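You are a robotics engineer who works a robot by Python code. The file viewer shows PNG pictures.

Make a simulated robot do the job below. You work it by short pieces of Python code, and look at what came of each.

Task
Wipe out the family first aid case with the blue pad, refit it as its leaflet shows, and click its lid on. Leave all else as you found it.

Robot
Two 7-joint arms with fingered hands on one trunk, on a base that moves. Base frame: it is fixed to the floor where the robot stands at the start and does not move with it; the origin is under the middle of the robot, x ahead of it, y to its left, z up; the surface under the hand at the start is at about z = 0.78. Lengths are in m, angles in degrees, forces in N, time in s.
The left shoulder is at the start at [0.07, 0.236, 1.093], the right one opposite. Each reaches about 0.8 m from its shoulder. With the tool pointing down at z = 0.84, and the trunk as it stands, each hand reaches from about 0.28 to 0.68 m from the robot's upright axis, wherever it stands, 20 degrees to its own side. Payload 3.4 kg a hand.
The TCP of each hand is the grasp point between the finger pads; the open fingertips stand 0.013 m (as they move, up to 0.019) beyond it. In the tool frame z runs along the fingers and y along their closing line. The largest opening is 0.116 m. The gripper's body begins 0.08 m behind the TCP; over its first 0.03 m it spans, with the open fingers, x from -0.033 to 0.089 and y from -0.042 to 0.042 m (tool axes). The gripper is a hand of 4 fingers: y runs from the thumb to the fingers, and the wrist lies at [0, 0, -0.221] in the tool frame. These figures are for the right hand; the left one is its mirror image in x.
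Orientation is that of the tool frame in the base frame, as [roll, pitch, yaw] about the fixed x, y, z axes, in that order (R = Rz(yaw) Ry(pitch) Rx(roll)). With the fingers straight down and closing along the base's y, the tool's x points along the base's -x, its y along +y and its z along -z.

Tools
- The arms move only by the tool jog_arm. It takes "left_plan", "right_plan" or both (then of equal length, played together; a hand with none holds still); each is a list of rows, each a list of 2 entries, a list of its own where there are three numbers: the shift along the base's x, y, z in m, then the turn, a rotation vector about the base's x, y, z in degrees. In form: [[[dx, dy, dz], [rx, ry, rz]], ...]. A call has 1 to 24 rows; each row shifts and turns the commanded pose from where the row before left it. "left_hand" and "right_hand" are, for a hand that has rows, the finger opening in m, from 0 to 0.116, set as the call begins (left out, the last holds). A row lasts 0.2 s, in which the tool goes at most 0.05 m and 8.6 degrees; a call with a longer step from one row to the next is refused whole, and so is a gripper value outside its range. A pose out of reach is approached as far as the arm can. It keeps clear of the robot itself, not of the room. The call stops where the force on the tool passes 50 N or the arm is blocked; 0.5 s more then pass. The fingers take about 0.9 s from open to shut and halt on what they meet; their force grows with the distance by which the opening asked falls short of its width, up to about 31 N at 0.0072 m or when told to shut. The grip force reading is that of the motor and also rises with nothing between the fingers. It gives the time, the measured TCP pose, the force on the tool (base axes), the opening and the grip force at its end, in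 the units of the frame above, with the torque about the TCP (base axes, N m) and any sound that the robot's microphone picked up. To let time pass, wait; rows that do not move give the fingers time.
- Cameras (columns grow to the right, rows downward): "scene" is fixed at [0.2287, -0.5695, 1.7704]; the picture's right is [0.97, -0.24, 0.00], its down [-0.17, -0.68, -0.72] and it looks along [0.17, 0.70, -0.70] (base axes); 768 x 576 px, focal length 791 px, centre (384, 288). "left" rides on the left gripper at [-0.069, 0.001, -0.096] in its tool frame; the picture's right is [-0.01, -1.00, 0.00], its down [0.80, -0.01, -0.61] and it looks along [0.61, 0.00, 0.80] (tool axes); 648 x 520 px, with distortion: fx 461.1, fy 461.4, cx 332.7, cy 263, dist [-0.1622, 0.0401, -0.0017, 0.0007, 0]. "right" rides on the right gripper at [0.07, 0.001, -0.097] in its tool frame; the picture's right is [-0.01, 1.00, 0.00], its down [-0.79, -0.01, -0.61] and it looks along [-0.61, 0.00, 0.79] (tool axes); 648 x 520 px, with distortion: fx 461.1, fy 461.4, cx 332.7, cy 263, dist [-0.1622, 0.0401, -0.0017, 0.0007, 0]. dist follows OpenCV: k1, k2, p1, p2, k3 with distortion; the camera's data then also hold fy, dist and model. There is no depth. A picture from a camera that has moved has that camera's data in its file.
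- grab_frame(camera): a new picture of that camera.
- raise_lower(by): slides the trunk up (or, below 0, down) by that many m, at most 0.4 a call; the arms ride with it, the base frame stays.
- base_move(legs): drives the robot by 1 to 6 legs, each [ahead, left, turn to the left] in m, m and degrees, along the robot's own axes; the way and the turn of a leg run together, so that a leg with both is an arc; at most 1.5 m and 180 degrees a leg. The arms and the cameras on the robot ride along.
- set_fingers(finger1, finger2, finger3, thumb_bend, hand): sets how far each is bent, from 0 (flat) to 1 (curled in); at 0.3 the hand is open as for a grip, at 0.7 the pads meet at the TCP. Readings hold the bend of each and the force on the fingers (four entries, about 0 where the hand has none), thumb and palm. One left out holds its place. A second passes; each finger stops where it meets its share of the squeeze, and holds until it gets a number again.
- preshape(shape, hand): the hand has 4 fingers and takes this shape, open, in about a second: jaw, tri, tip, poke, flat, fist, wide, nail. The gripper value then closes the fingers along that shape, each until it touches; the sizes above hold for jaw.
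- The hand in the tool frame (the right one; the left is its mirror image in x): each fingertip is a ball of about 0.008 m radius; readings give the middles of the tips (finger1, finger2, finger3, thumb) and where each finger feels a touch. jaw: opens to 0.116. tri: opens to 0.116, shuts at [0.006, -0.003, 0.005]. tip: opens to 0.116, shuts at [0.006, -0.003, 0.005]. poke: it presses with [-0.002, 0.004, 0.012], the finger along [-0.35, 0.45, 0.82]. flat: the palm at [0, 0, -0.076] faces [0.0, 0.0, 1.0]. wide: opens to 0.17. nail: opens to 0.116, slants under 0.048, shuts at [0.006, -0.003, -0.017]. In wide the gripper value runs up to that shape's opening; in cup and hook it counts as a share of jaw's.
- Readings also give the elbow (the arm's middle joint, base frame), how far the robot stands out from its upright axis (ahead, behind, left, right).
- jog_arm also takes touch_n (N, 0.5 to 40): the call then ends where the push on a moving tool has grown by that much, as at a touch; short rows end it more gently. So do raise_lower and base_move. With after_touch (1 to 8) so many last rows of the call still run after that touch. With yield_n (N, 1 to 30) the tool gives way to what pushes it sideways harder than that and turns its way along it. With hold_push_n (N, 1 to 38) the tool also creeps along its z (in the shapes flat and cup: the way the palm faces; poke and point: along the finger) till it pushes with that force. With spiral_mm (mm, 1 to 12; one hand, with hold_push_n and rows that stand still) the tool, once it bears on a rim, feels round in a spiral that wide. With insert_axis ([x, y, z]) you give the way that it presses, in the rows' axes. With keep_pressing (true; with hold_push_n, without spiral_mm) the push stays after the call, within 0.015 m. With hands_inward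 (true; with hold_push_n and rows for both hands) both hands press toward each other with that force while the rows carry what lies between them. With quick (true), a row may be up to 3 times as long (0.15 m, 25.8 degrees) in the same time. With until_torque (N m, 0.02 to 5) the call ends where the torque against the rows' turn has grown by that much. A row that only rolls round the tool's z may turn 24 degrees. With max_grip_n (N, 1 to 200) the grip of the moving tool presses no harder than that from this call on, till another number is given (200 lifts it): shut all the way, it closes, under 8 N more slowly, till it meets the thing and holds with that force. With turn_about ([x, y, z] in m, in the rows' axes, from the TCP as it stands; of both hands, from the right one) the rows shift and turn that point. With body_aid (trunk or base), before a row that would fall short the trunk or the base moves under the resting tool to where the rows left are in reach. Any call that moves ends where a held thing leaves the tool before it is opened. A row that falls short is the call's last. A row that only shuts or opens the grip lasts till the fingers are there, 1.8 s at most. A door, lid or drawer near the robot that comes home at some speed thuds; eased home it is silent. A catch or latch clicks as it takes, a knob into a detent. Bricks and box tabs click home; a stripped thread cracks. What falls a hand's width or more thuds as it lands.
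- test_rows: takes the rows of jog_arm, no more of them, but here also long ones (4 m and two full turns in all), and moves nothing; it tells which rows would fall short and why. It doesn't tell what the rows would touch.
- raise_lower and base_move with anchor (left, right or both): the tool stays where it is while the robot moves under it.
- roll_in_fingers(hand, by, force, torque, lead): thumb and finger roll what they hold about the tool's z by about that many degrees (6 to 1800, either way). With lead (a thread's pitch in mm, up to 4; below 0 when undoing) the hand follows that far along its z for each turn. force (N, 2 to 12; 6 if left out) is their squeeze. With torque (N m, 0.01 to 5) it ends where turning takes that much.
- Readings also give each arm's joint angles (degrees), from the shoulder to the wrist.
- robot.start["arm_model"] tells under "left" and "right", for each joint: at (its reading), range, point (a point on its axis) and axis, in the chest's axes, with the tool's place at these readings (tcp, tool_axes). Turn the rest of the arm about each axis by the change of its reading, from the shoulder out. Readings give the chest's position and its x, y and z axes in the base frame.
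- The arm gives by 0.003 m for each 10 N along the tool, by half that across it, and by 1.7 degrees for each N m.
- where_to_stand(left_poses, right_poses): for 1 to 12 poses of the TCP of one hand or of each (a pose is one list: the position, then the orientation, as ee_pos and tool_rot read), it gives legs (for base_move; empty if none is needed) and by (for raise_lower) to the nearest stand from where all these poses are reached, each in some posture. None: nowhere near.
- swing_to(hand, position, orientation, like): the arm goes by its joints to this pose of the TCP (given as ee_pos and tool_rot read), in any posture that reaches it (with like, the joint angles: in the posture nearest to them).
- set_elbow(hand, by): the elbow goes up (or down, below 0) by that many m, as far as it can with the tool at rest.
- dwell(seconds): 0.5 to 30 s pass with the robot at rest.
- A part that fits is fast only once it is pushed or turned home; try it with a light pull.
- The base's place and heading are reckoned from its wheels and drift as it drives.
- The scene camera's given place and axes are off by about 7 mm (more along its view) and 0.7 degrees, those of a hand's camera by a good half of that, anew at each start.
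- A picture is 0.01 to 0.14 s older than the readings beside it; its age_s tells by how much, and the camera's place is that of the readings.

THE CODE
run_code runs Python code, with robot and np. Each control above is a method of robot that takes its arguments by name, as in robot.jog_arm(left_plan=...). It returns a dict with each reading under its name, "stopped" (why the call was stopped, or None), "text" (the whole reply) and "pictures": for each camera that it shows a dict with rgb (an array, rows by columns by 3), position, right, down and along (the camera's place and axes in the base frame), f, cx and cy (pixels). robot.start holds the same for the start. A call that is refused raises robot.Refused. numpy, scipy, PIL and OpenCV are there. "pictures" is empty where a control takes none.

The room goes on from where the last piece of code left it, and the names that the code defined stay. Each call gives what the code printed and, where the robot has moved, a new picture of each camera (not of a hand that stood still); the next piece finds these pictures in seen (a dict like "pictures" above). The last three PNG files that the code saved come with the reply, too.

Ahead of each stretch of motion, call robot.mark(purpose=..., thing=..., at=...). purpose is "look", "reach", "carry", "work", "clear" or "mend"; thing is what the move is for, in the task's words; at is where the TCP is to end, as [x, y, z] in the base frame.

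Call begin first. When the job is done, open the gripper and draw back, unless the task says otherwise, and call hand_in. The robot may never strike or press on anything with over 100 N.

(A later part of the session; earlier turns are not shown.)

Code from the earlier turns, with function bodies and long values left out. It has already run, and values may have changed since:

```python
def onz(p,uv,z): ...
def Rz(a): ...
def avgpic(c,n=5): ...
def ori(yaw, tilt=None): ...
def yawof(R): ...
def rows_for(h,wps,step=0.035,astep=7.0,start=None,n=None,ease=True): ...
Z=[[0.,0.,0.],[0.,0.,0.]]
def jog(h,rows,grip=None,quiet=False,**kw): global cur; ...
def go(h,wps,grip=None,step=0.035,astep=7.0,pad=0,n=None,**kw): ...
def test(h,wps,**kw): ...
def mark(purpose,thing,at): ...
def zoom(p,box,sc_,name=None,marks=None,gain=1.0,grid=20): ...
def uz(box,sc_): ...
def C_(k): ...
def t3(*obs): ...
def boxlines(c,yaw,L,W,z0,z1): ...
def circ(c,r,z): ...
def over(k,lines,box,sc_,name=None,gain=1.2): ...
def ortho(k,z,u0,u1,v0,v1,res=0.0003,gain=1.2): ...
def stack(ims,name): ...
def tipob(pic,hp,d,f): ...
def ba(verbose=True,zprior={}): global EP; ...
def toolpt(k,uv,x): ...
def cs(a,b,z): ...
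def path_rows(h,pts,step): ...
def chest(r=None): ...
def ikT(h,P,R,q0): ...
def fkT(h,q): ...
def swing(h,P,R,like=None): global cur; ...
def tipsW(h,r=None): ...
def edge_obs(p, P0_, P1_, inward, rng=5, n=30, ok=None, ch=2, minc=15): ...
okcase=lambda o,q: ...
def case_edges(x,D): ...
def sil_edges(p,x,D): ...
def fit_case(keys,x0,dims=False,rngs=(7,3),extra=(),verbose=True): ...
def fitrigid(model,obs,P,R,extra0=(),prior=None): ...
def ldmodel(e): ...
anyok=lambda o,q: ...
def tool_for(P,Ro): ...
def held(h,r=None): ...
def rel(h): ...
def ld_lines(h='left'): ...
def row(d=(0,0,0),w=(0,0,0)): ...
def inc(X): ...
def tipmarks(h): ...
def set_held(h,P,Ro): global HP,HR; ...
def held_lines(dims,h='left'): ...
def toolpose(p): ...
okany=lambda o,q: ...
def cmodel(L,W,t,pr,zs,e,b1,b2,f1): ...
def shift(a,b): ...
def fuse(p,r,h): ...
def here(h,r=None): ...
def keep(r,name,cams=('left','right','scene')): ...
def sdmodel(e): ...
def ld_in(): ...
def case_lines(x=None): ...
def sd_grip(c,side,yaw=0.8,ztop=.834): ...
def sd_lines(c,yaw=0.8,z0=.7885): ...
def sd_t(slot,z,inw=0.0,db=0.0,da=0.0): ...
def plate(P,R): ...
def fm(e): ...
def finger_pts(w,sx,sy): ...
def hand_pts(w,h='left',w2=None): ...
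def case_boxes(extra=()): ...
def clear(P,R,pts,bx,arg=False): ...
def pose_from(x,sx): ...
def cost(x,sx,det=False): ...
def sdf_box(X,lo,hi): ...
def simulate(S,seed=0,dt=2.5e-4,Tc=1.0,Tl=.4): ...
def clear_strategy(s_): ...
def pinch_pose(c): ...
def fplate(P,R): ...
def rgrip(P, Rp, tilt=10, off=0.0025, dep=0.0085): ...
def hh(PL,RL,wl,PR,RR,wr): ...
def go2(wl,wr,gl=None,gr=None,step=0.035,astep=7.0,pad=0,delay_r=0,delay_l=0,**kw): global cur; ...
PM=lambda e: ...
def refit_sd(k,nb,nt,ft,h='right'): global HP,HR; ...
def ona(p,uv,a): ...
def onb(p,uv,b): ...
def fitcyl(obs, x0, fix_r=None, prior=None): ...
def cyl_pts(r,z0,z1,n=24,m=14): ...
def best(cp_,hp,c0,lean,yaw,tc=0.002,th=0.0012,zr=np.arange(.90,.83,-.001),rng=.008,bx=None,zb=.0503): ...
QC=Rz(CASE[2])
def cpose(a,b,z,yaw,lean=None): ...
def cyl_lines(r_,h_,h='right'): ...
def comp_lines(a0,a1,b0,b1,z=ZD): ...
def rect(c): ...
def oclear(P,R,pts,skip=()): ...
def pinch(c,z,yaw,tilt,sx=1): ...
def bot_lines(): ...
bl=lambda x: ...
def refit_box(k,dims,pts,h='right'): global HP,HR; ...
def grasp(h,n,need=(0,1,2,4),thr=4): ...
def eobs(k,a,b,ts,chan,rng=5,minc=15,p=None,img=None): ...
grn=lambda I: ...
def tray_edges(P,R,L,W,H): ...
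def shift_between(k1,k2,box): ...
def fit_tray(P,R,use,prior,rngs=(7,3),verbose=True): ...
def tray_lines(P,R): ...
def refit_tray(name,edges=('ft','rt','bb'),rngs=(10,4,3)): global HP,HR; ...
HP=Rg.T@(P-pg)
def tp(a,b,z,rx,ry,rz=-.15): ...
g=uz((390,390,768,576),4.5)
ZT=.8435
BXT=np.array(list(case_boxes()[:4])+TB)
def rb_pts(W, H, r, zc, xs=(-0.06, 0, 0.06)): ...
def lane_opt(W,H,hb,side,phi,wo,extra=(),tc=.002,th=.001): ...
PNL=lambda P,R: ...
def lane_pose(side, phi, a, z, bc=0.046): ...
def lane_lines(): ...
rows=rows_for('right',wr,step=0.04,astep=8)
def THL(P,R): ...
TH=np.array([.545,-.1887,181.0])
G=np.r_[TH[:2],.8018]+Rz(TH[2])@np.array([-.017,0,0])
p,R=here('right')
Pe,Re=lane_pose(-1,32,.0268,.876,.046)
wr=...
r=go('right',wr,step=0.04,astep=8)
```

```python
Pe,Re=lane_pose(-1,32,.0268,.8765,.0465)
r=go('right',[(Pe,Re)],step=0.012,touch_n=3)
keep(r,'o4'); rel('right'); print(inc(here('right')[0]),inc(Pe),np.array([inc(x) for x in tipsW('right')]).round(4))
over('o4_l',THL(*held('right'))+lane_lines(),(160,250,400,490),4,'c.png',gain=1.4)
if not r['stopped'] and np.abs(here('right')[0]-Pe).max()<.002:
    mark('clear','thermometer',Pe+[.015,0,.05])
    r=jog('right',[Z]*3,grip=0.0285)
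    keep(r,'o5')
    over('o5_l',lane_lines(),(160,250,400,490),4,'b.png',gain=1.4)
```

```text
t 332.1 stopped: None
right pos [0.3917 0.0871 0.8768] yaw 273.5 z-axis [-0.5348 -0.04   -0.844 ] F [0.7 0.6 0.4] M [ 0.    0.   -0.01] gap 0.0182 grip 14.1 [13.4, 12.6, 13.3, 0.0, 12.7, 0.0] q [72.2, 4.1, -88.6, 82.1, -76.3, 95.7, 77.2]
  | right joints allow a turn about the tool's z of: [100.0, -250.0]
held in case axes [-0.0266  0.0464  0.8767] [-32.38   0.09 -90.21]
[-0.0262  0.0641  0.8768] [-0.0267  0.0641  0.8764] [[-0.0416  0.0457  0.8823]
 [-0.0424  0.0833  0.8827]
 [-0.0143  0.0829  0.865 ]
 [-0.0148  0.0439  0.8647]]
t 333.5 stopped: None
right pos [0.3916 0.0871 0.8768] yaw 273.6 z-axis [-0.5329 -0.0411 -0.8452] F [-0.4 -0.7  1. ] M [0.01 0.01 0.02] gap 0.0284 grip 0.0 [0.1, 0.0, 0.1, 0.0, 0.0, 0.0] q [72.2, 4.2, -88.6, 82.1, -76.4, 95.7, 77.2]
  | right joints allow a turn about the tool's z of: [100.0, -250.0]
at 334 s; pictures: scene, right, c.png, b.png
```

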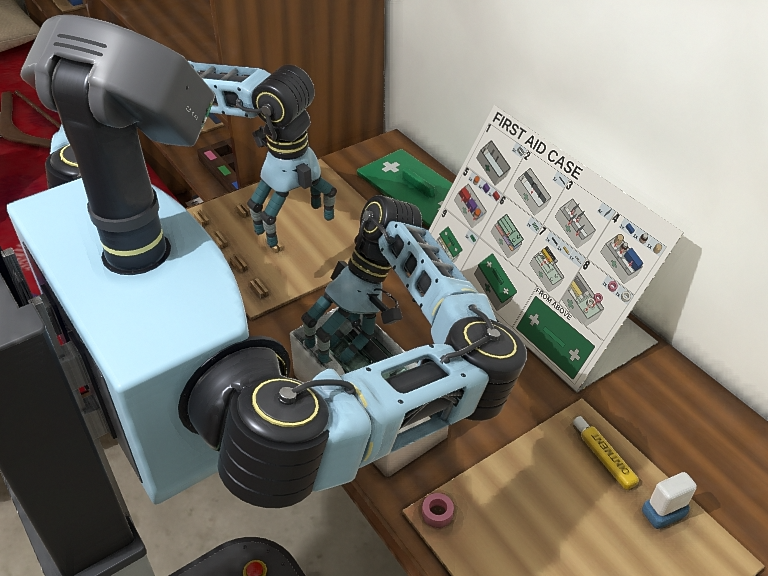

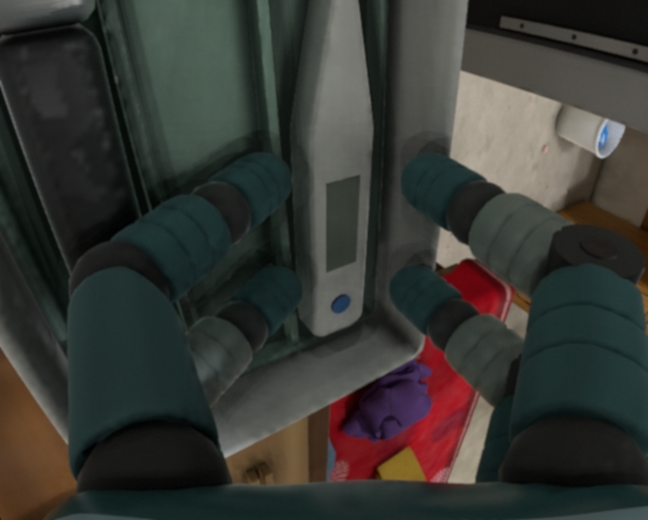

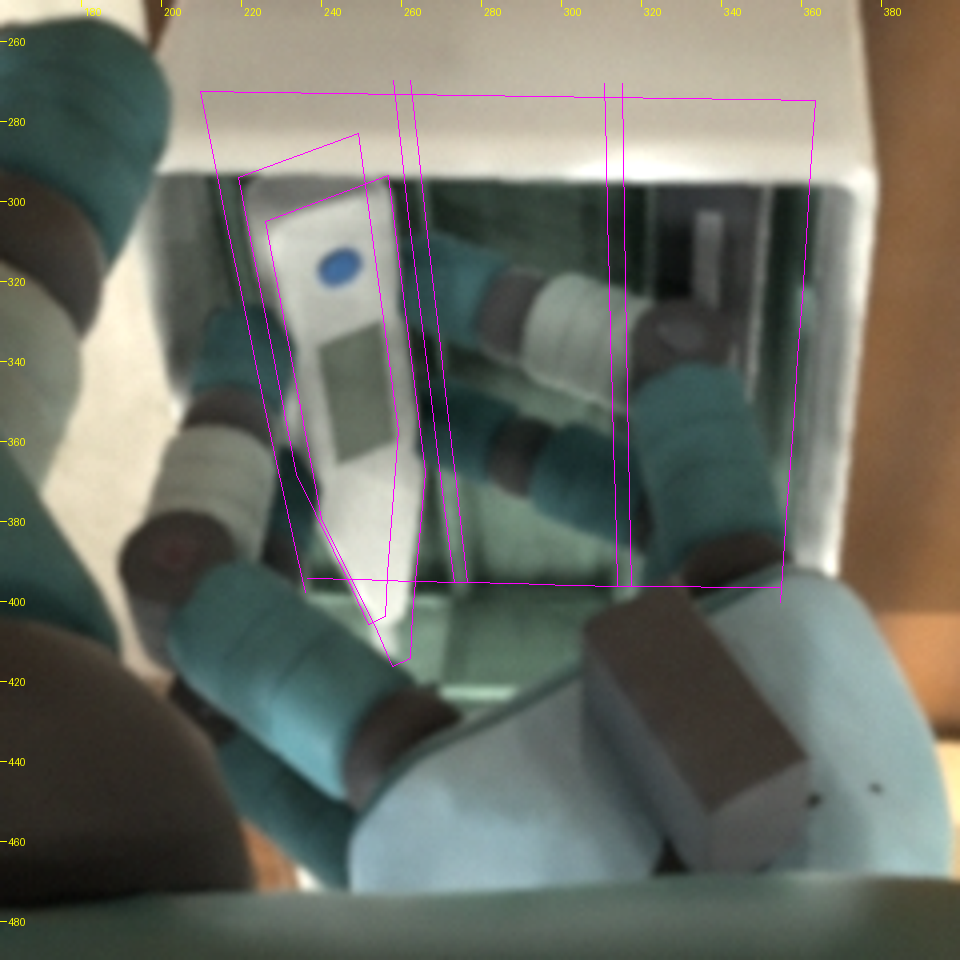

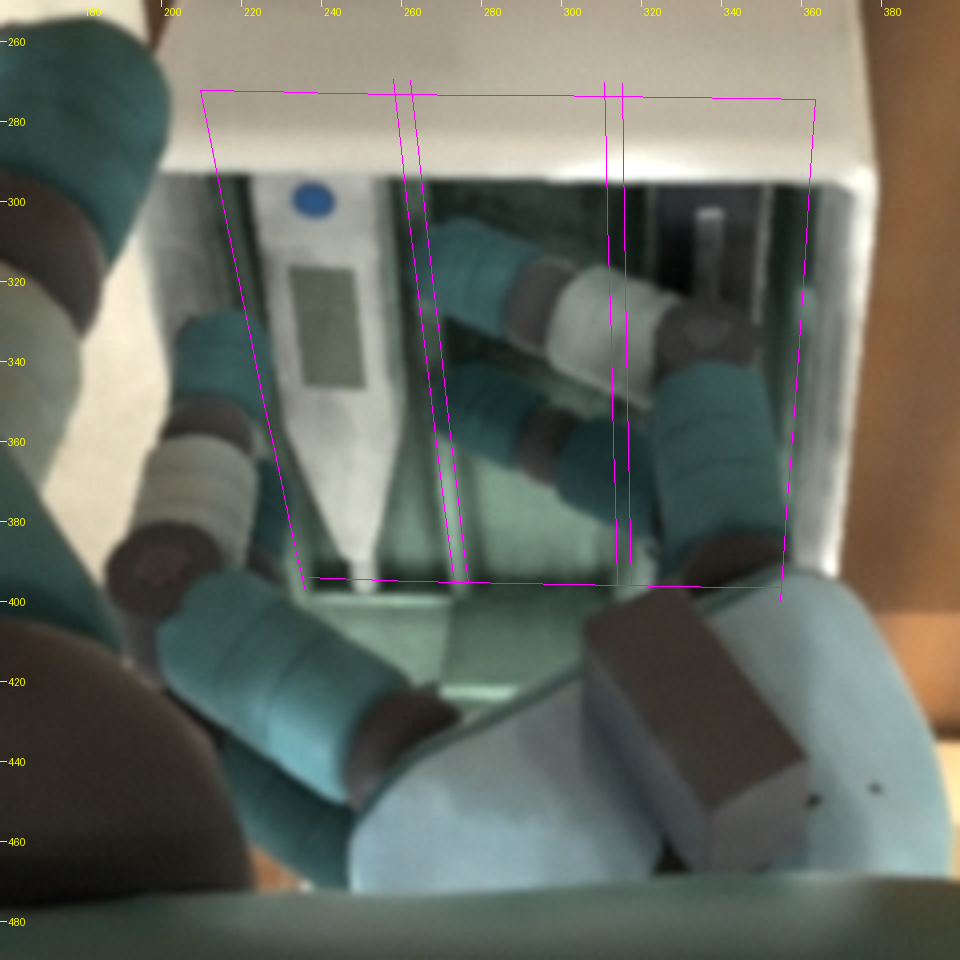

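```python
p,R=here('right')
OI=np.array([.6575,-.2505,83.7])
G=np.r_[OI[:2],.803]+Rz(OI[2])@np.array([-.007,0,0])
print(oclear(G,ori(263.7),hand_pts(.028,'right')))
mark('reach','ointment',G)
wr=[(p+QC@np.array([.006,0,.03]),R),(p+QC@np.array([0.035,-.04,.062]),ori(272,(0,22,0))),(np.array([.60,-.19,.92]),ori(265)),(G+[0,0,.06],ori(263.7)),(G+[0,0,.025],ori(263.7))]
test('right',wr,step=0.04,astep=8)
rows=rows_for('right',wr,step=0.04,astep=8)
r=jog('right',rows[:2],quiet=True)
r=go('right',wr[1:],grip=0.04,step=0.04,astep=8)
keep(r,'i1')
def OIL(P,R): return [P+l@R.T for l in boxlines(np.array([-.0115,0]),0,.107,.0225,-.016,0)+boxlines(np.array([.0535,0]),0,.023,.016,-.008,-.008)[:4]]
over('i1_r',OIL(np.r_[OI[:2],.804],Rz(OI[2]))+tipmarks('right'),(200,0,500,440),2.5,'a.png',gain=1.3)
zoom(avgpic('scene',4),(270,290,470,470),5,'b.png',gain=1.2)
```

```text
(np.float64(0.0205), 'pad')
14 every row is in reach
right fingertips at the last pose, as now bent (base frame): [[0.689, -0.029, 0.822], [0.68, 0.007, 0.823], [0.722, 0.018, 0.823], [0.732, -0.018, 0.822]]
t 338.4 stopped: None
right pos [ 0.6581 -0.258   0.8268] yaw 263.9 z-axis [-0.0015 -0.0001 -1.    ] F [-0.   0.8 -0.9] M [0.   0.   0.01] gap 0.039 grip 0.0 [0.0, 0.0, 0.1, 0.0, 0.0, 0.0] q [73.9, 43.0, -85.9, 69.4, -98.7, 79.5, 34.3]
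  | right joints allow a turn about the tool's z of: [140.0, -200.0]
at 338 s; pictures: scene, right, a.png, b.png
```

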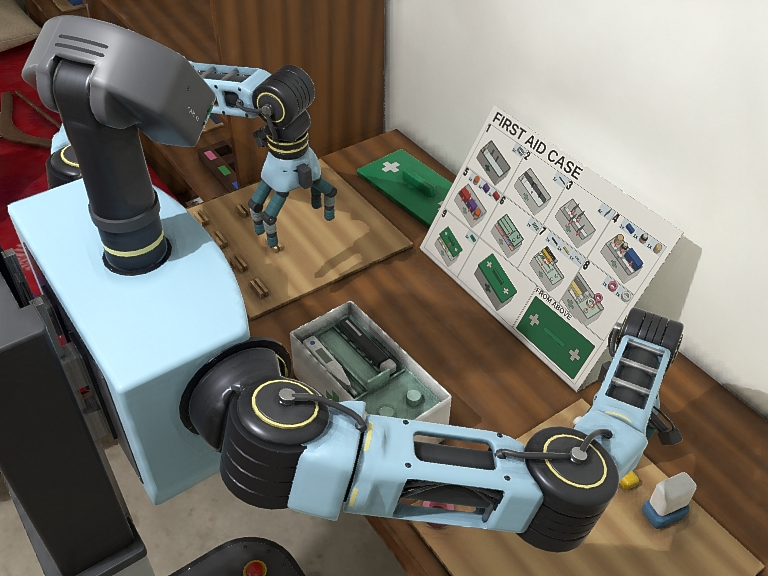

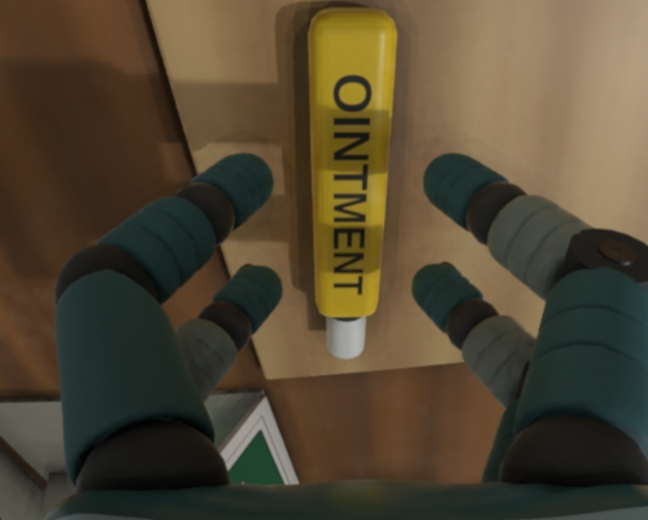

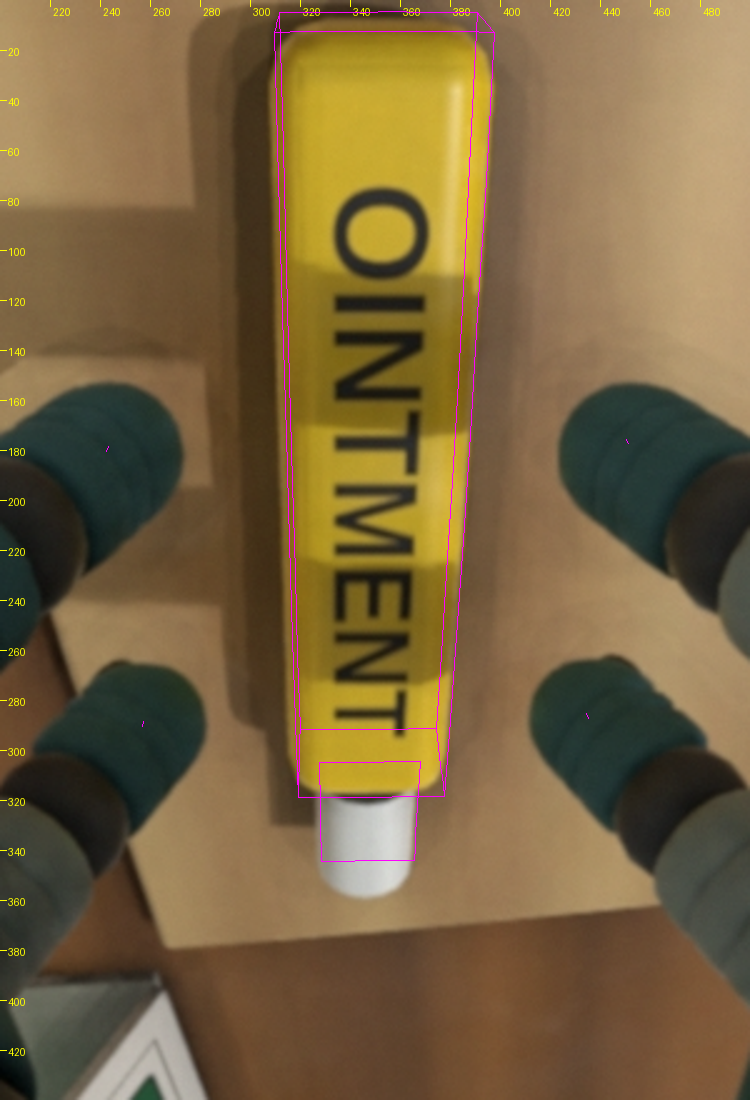

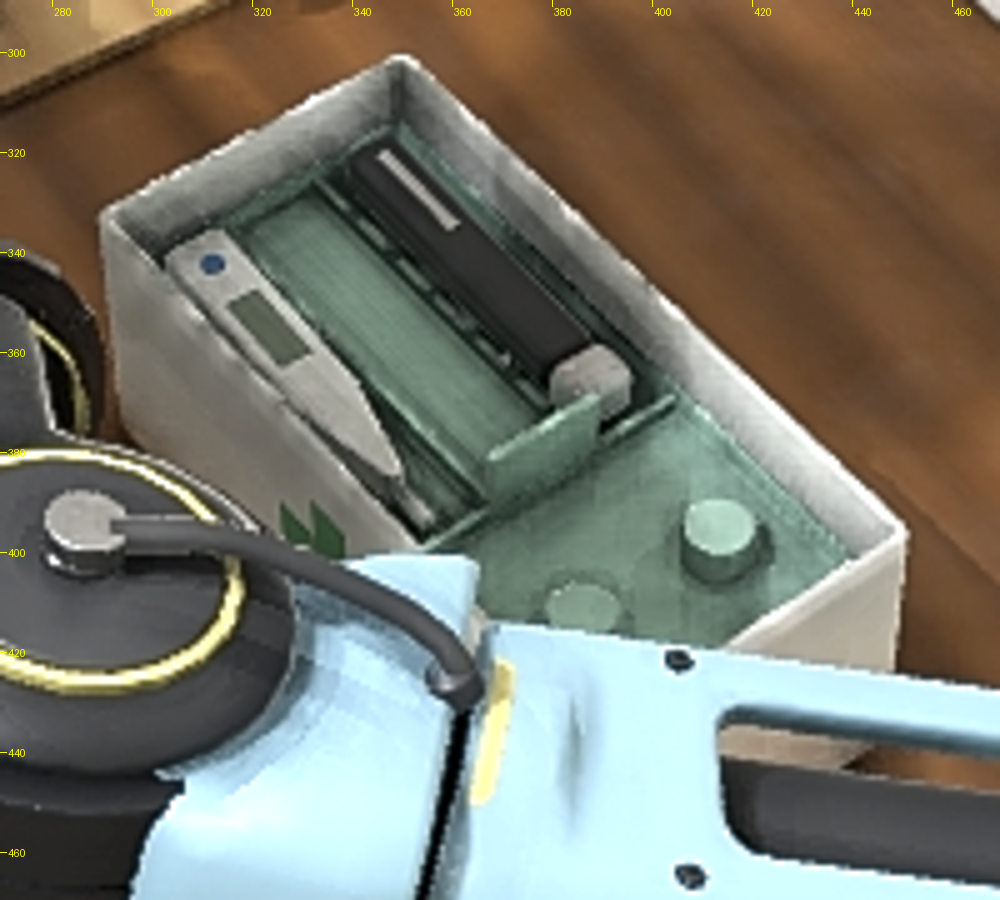

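```python
OI=np.array([.6579,-.2505,83.6])
G=np.r_[OI[:2],.803]+Rz(OI[2])@np.array([-.007,0,0])
r=go('right',[(G,ori(263.6))],step=0.012,quiet=True)
r=grasp('right',10,thr=4)
keep(r,'i2'); print(tipsW('right').round(4))
over('i2_r',OIL(np.r_[OI[:2],.804],Rz(OI[2]))+tipmarks('right'),(200,0,500,440),2.5,'a.png',gain=1.3)
```

```text
t 340.8 stopped: None
right pos [ 0.6563 -0.2577  0.8021] yaw 263.5 z-axis [-0.0035 -0.0013 -1.    ] F [ 0.   0.  -0.5] M [-0.03  0.01  0.  ] gap 0.0173 grip 10.1 [8.5, 7.5, 6.9, 0.0, 9.0, 0.0] q [72.4, 41.8, -88.1, 67.3, -98.4, 75.9, 34.4]
  | right joints allow a turn about the tool's z of: [140.0, -200.0]
[[0.0185, 0.0133, 0.0052], [-0.0186, 0.013, 0.0049], [-0.0184, -0.0113, 0.0039], [0.0187, -0.01, 0.0052]] [[0.0189, 0.0198, 0.0048], [-0.0192, 0.018, 0.0054], [-0.0191, -0.0175, 0.0038], [0.0195, -0.0153, 0.0051]]
[[ 0.6344 -0.2743  0.7976]
 [ 0.6406 -0.2366  0.7969]
 [ 0.6758 -0.2408  0.7984]
 [ 0.6693 -0.2789  0.7972]]
at 341 s; pictures: scene, right, a.png
```

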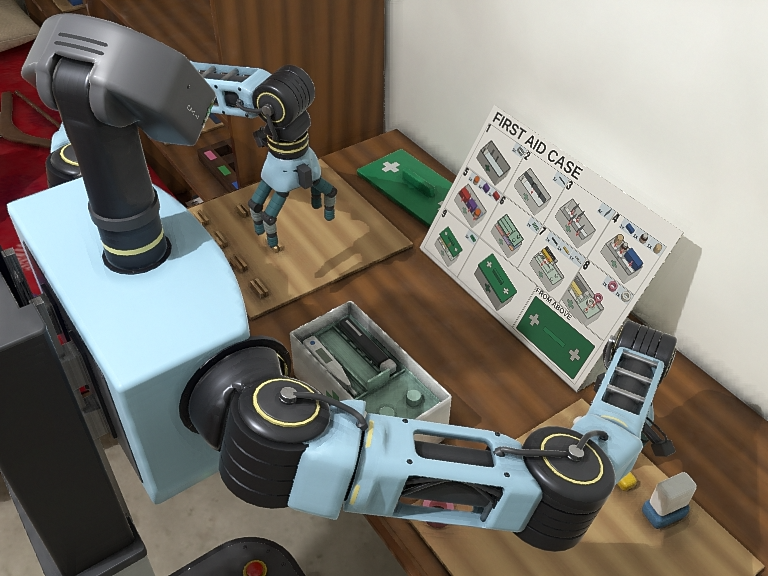

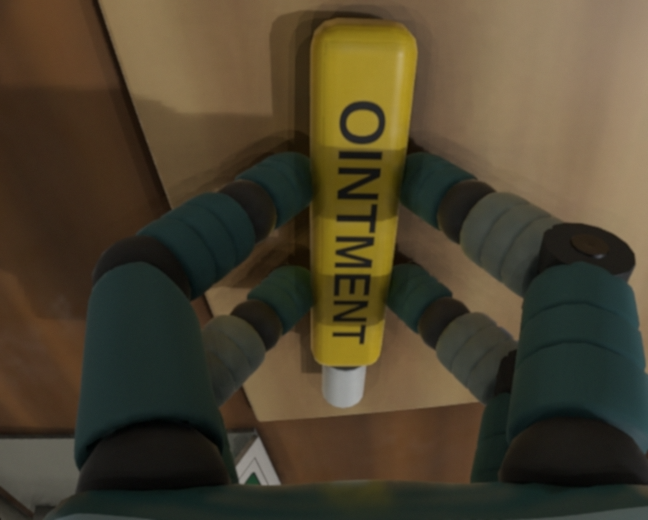

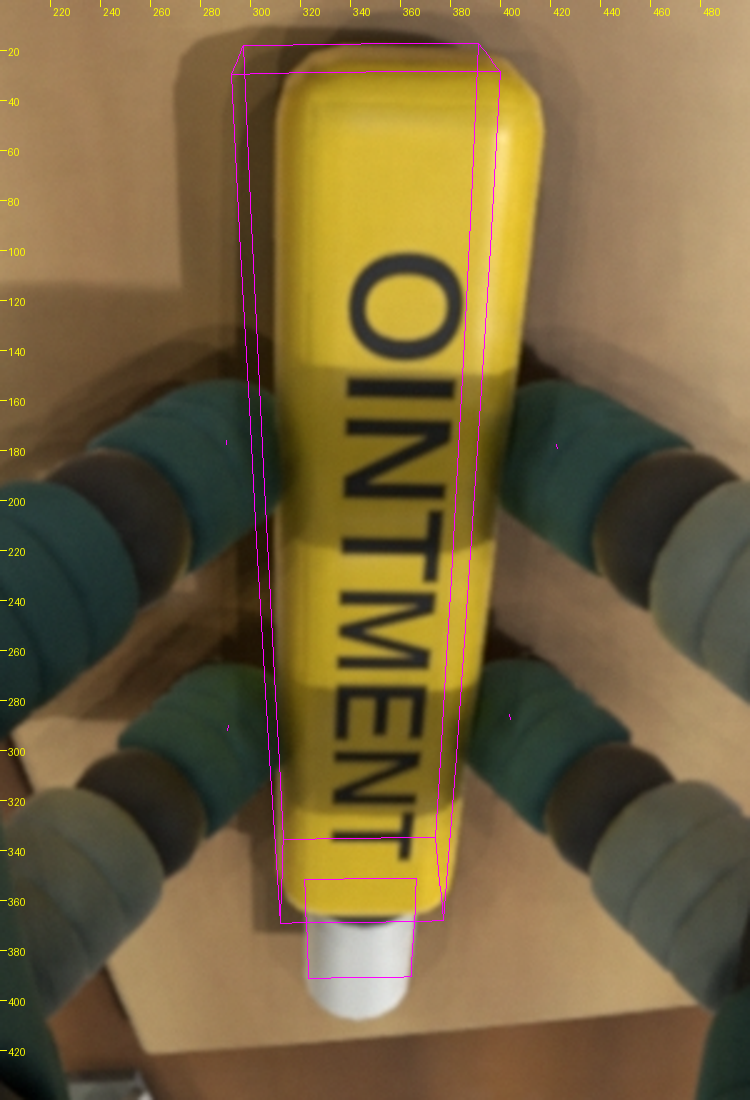

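```python
pc=C_('i2_r')
t_=onz(pc,np.array([(310.5,70),(416,70)]),.800).mean(0); c_=onz(pc,np.array([(313,345),(381,345)]),.800).mean(0)
yw=np.degrees(np.arctan2(*(c_-t_)[[1,0]])); print(t_,c_,yw)
d=(c_-t_)/np.linalg.norm(c_-t_); ctr=t_+d*((-.2505-t_[1])/d[1]); ctr[2]=.804
set_held('right',ctr,Rz(yw)); print(HP)
p,R=here('right')
Pe,Re=lane_pose(1,0,0.0,.8745,.0463)
print(inc(Pe),yawof(Re))
mark('carry','ointment',Pe)
wr=[(p+[0,0,.06],R),(p+[-.04,.02,.115],ori(295)),(np.array([.54,-.12,.935]),ori(360)),(np.array([.45,.03,.93]),ori(425)),(Pe+[0,0,.04],Re)]
r=go('right',wr,step=0.04,astep=8.3)
keep(r,'i3'); rel('right'); print(r['right_touch'])
over('i3_r',OIL(*held('right'))+lane_lines()+case_lines()[:8],(100,0,600,460),2,'a.png',gain=1.4)
over('i3_l',OIL(*held('right'))+lane_lines()+case_lines()[:8],(160,250,400,490),4,'c.png',gain=1.3)
```

```text
[ 0.6477 -0.3051  0.8   ] [ 0.6608 -0.2162  0.8   ] 81.5993567779336
[-0.0071  0.0014 -0.0019]
[-0.0014  0.0534  0.8745] 95.8504442042838
t 348.5 stopped: None
right pos [0.4163 0.0796 0.9145] yaw 95.9 z-axis [-0.005   0.0017 -1.    ] F [-0.3  0.1 -0.8] M [-0.05  0.04 -0.03] gap 0.0178 grip 10.2 [11.0, 9.6, 9.5, 0.0, 11.2, 0.1] q [83.8, 9.9, -90.7, 108.0, -96.2, 90.0, -86.3]
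  | right joints allow a turn about the tool's z of: [260.0, -80.0]
held in case axes [-0.0005  0.0478  0.9164] [ -0.47   0.01 -89.99]
[[0.0198, 0.0139, 0.0048], [-0.0182, 0.012, 0.0047], [-0.0192, -0.0117, 0.0036], [0.0189, -0.0101, 0.0049]]
at 349 s; pictures: scene, right, a.png, c.png
```

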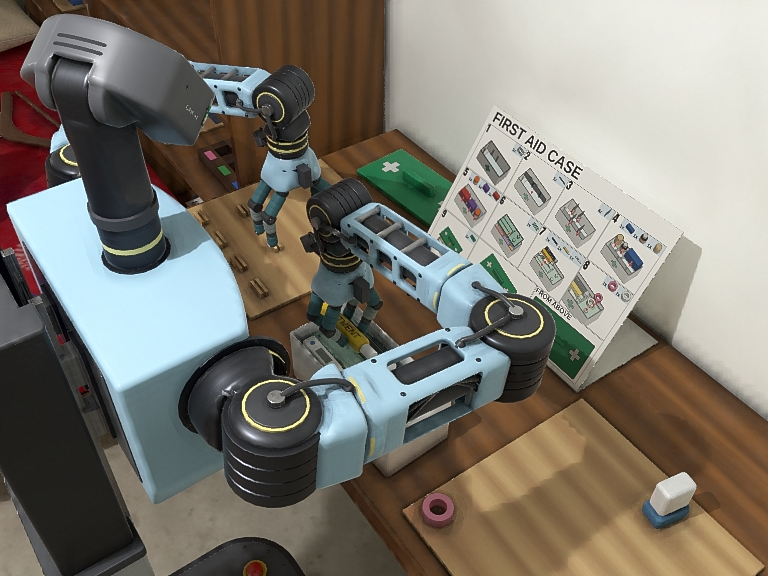

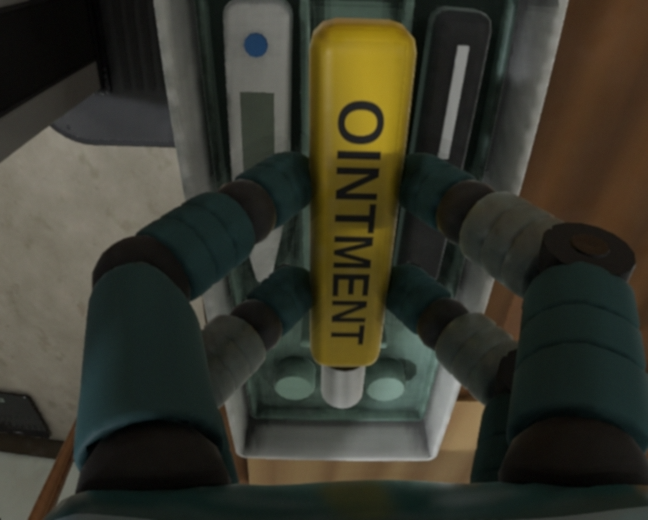

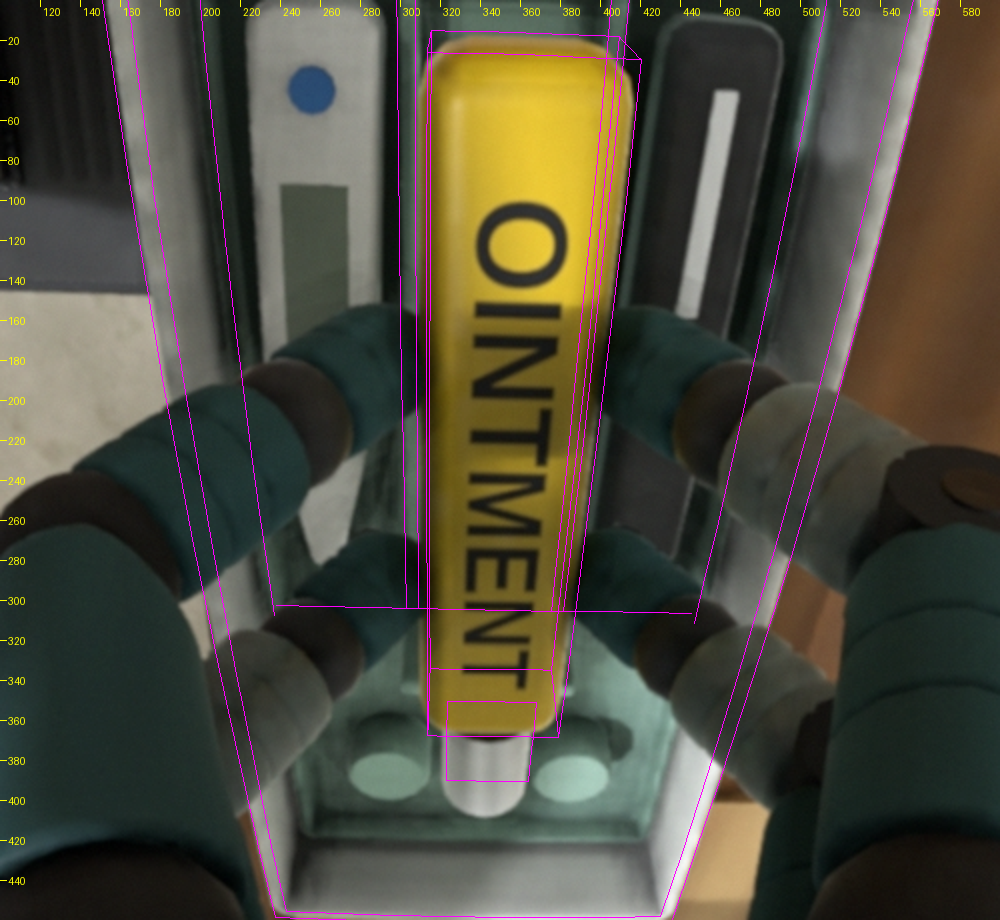

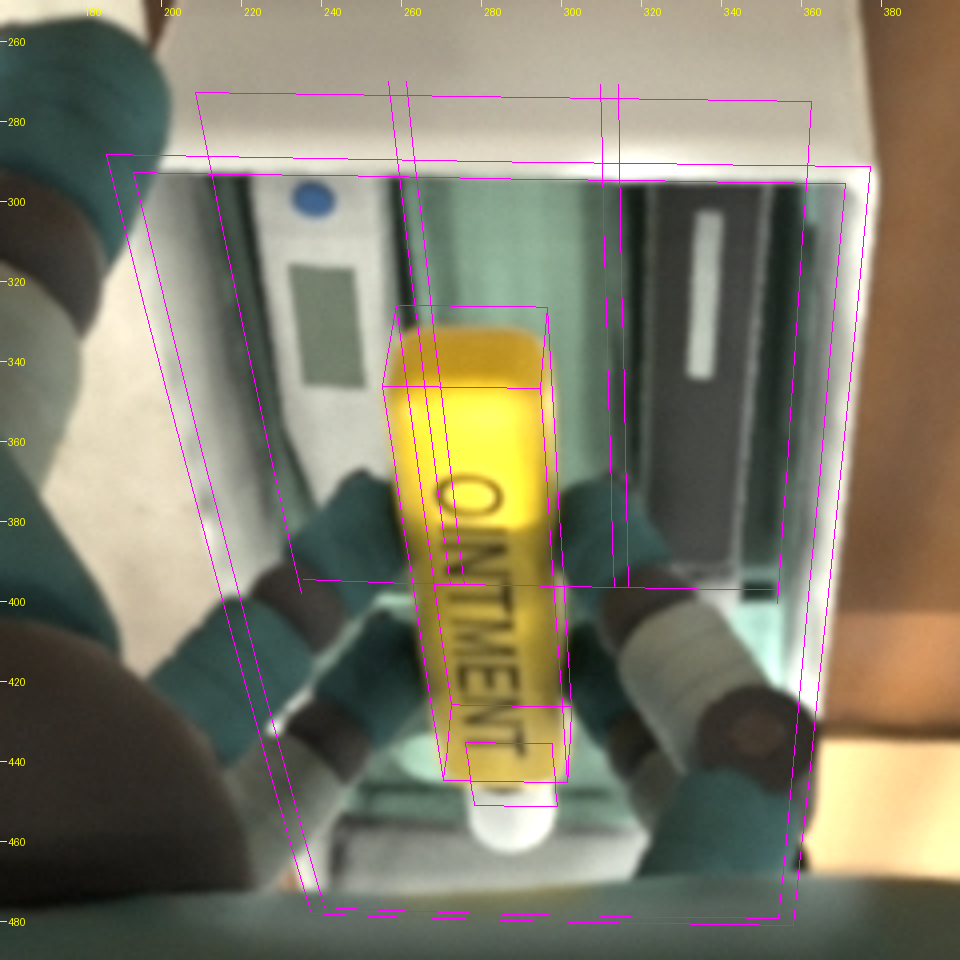

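```python
Pe,Re=lane_pose(1,0,0.0003,.8745,.0458)
r=go('right',[(Pe,Re)],step=0.012,touch_n=3)
keep(r,'i4'); rel('right'); print(inc(here('right')[0]),inc(Pe),np.array([inc(x) for x in tipsW('right')]).round(4))
over('i4_r',OIL(*held('right'))+lane_lines(),(100,0,600,460),2,'c.png',gain=1.4)
if not r['stopped'] and np.abs(here('right')[0]-Pe).max()<.002:
    mark('clear','ointment',Pe+[0,0,.05])
    r=jog('right',[Z]*3,grip=0.032)
    keep(r,'i5')
    over('i5_l',lane_lines(),(160,250,400,490),4,'b.png',gain=1.4)
```

```text
t 350.7 stopped: None
right pos [0.4169 0.0777 0.8755] yaw 96.0 z-axis [ 0.0023  0.0019 -1.    ] F [ 0.2 -0.4  0.4] M [-0.03  0.02  0.  ] gap 0.0178 grip 10.3 [11.1, 9.5, 9.5, 0.1, 11.1, 0.1] q [80.7, 10.1, -95.1, 107.1, -101.0, 86.2, -86.7]
  | right joints allow a turn about the tool's z of: [270.0, -80.0]
held in case axes [-0.0001  0.0458  0.8774] [ -0.05  -0.   -89.9 ]
[-0.0017  0.0529  0.8755] [-0.0011  0.0529  0.8745] [[ 0.0175  0.0725  0.871 ]
 [ 0.0165  0.0343  0.8717]
 [-0.0185  0.0332  0.8718]
 [-0.0188  0.0716  0.8707]]
t 352.0 stopped: None
right pos [0.417  0.0781 0.8759] yaw 96.0 z-axis [ 0.0025  0.0019 -1.    ] F [ 0.1 -0.5  0.6] M [ 0.01 -0.03  0.  ] gap 0.031 grip 0.1 [0.0, 0.0, 0.1, 0.0, 0.1, 0.1] q [80.8, 10.0, -95.0, 107.0, -101.0, 86.3, -86.7]
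  | right joints allow a turn about the tool's z of: [270.0, -80.0]
at 352 s; pictures: scene, right, c.png, b.png
```

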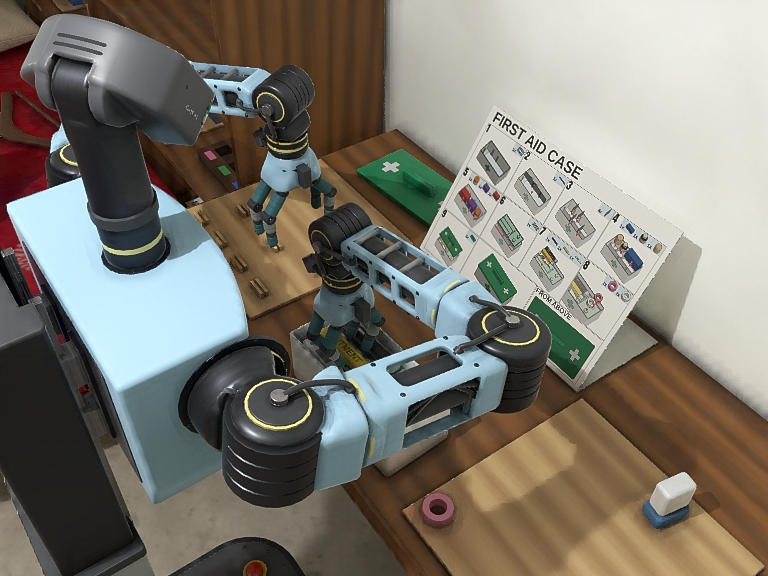

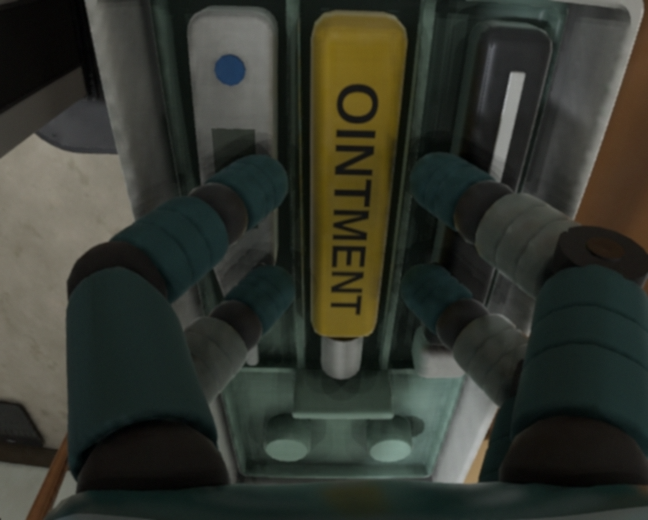

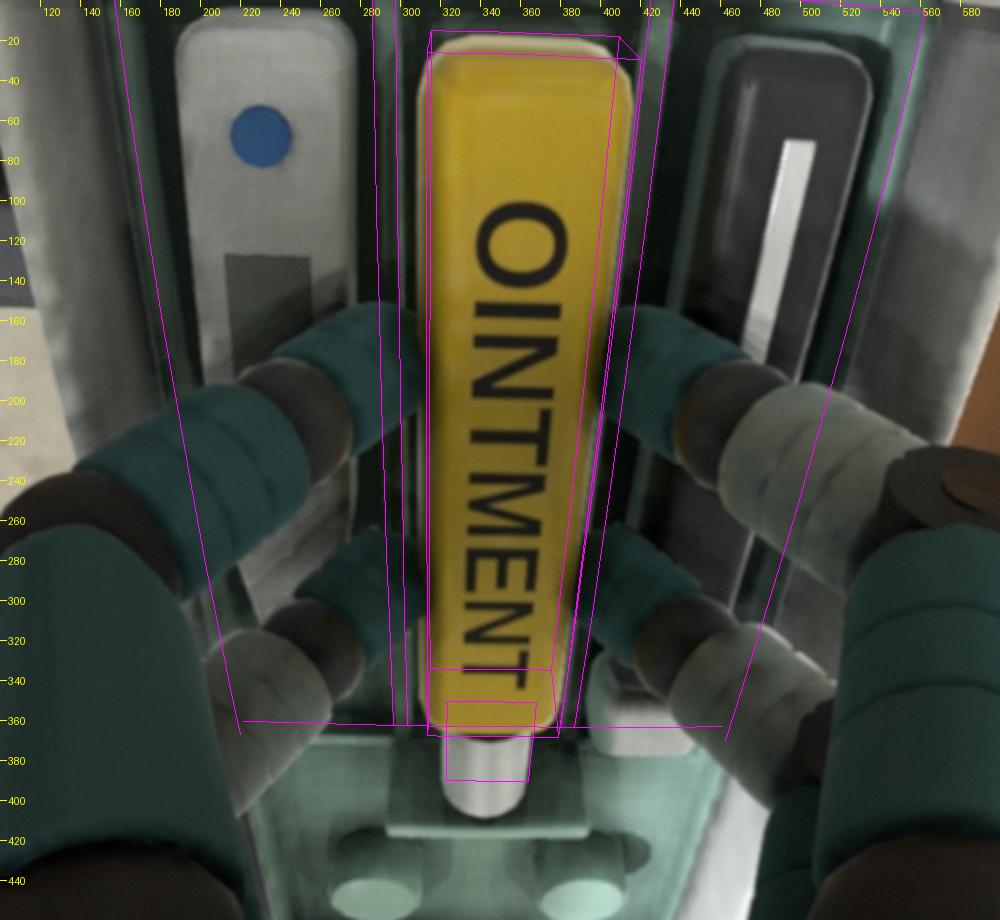

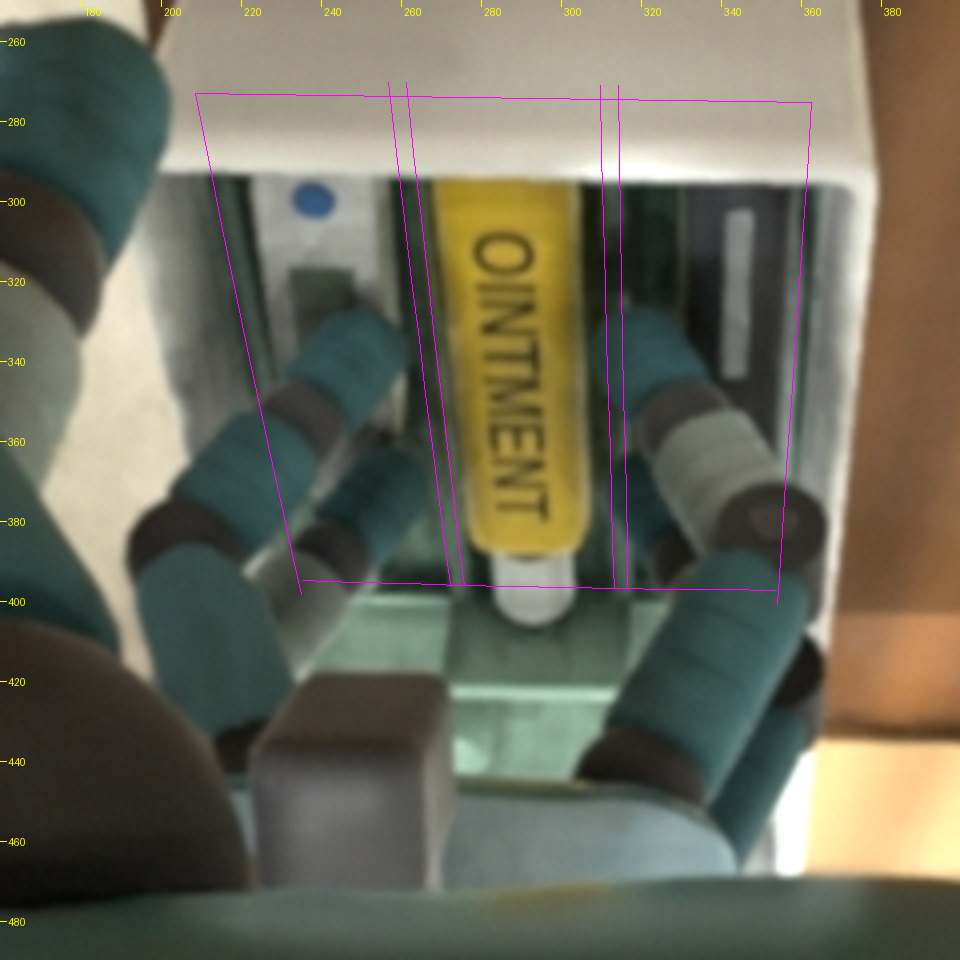

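```python
f7=uz((100,0,600,380),2)
PK=fitcyl([('j2_r',None,[f7(*q) for q in [(782,205),(830,261),(916,180),(862,119),(805,150),(900,135),(885,238),(795,243)]]),('h7_s',None,[g(*q) for q in [(146,525),(215,463),(288,525),(216,590),(165,480),(268,482),(268,570),(165,570)]])],[.396,-.19,.0215,.806])
print(fitcyl([('j2_r',None,[f7(*q) for q in [(811,200),(838,231),(887,182),(858,152)]])],[.396,-.19,.0124,.806],prior=(PK[3],.0001)))
print('pegs',[inc(onz(C_('i5_r'),uv,ZT+.0186)).round(4) for uv in [(288.5,449.5),(391,450.5)]],[inc(onz(C_('i3_r'),uv,ZT+.0186)).round(4) for uv in [(294,388),(386,388.5)]])
hp=hand_pts(.0255,'right'); hp=hp[hp[:,2]>-.06]
for side in (1,-1):
  for rx,ry in [(0,0),(-4,-3),(-6,-4),(-8,-4)]:
    R=ori(360,(rx,ry*side,0)); out=None
    for zb in np.arange(.866,.846,-.001):
        zc=(zb+.8621)/2; P=np.array([side*.026,-.078,zc])-R[:,2]*(.0175-(zc-zb))
        c=clear(P,R,hp,BXT)
        if c<.0008: break
        out=(zb.round(3),P.round(4),c.round(4))
    print(side,rx,ry,out)
G=np.r_[PK[:2],.8055]
test('right',[(np.array([.42,0,.93]),ori(420)),(G+[0,0,.11],ori(364)),(G,ori(364))],step=.04,astep=8)
```

```text
[ 0.3956 -0.1921  0.0217  0.8071] [ 0.1  0.3 -0.1  0.1  0.4 -1.   0.3 -0.5 -0.4 -0.2  0.3  0.2 -0.3  0.8 -0.4  0.5]
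[ 0.3956 -0.1916  0.0122  0.8071] [ 0. -0.  0. -0.  0.]
[ 0.3956 -0.1916  0.0122  0.8071]
pegs [array([-0.024 , -0.0771,  0.8621]), array([ 0.0262, -0.0773,  0.8621])] [array([-0.0247, -0.0768,  0.8621]), array([ 0.0259, -0.076 ,  0.8621])]
1 0 0 (np.float64(0.859), array([ 0.026 , -0.078 ,  0.8765]), np.float64(0.0012))
1 -4 -3 (np.float64(0.854), array([ 0.0253, -0.0771,  0.8714]), np.float64(0.001))
1 -6 -4 (np.float64(0.852), array([ 0.0251, -0.0767,  0.8694]), np.float64(0.001))
1 -8 -4 (np.float64(0.854), array([ 0.0251, -0.0761,  0.8713]), np.float64(0.0013))
-1 0 0 (np.float64(0.859), array([-0.026 , -0.078 ,  0.8765]), np.float64(0.0012))
-1 -4 -3 (np.float64(0.854), array([-0.0253, -0.0771,  0.8714]), np.float64(0.001))
-1 -6 -4 (np.float64(0.852), array([-0.0251, -0.0767,  0.8694]), np.float64(0.001))
-1 -8 -4 (np.float64(0.854), array([-0.0251, -0.0761,  0.8713]), np.float64(0.0013))
16 every row is in reach
right fingertips at the last pose, as now bent (base frame): [[0.466, -0.052, 0.8], [0.432, -0.069, 0.8], [0.411, -0.024, 0.8], [0.445, -0.009, 0.8]]
at 352 s; pictures: scene
```

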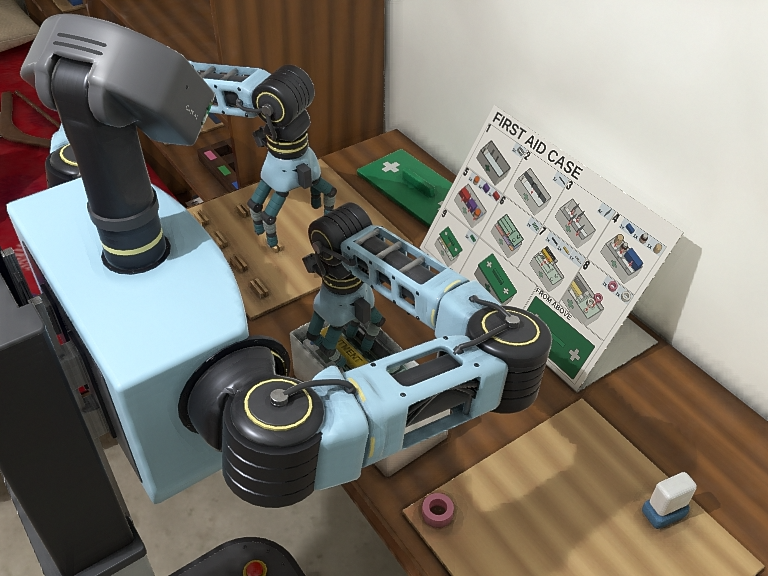

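```python
p,R=here('right')
G=np.array([.3956,-.1918,.8055])
mark('reach','pink tape',G)
wr=[(p+[0,0,.04],R),(p+[-.003,-.06,.06],ori(425)),(G+[0.003,0.02,.115],ori(370)),(G+[0,0,.06],ori(364)),(G,ori(364))]
rows=rows_for('right',wr,step=0.04,astep=8)
r=jog('right',rows[:2],quiet=True); keep(r,'i6')
r=go('right',wr[1:],grip=0.052,step=0.035,astep=8)
keep(r,'k1')
over('k1_r',[circ(G,.0217,.807),circ(G,.0122,.807),circ(G,.0217,.788)]+tipmarks('right'),(150,40,550,380),2.5,'a.png',gain=1.5)
zoom(avgpic('scene',4),(270,290,470,470),5,'b.png',gain=1.2)
```

```text
t 357.5 stopped: None
right pos [ 0.3977 -0.1923  0.8057] yaw 4.1 z-axis [-0.0033 -0.0055 -1.    ] F [ 0.8 -0.2  0.2] M [-0.01  0.04 -0.01] gap 0.0511 grip 0.0 [0.1, 0.0, 0.1, 0.0, 0.1, 0.0] q [68.2, 69.6, -100.3, 135.5, -118.1, 75.0, -22.0]
  | right joints allow a turn about the tool's z of: [200.0, -150.0]
at 357 s; pictures: scene, right, a.png, b.png
```

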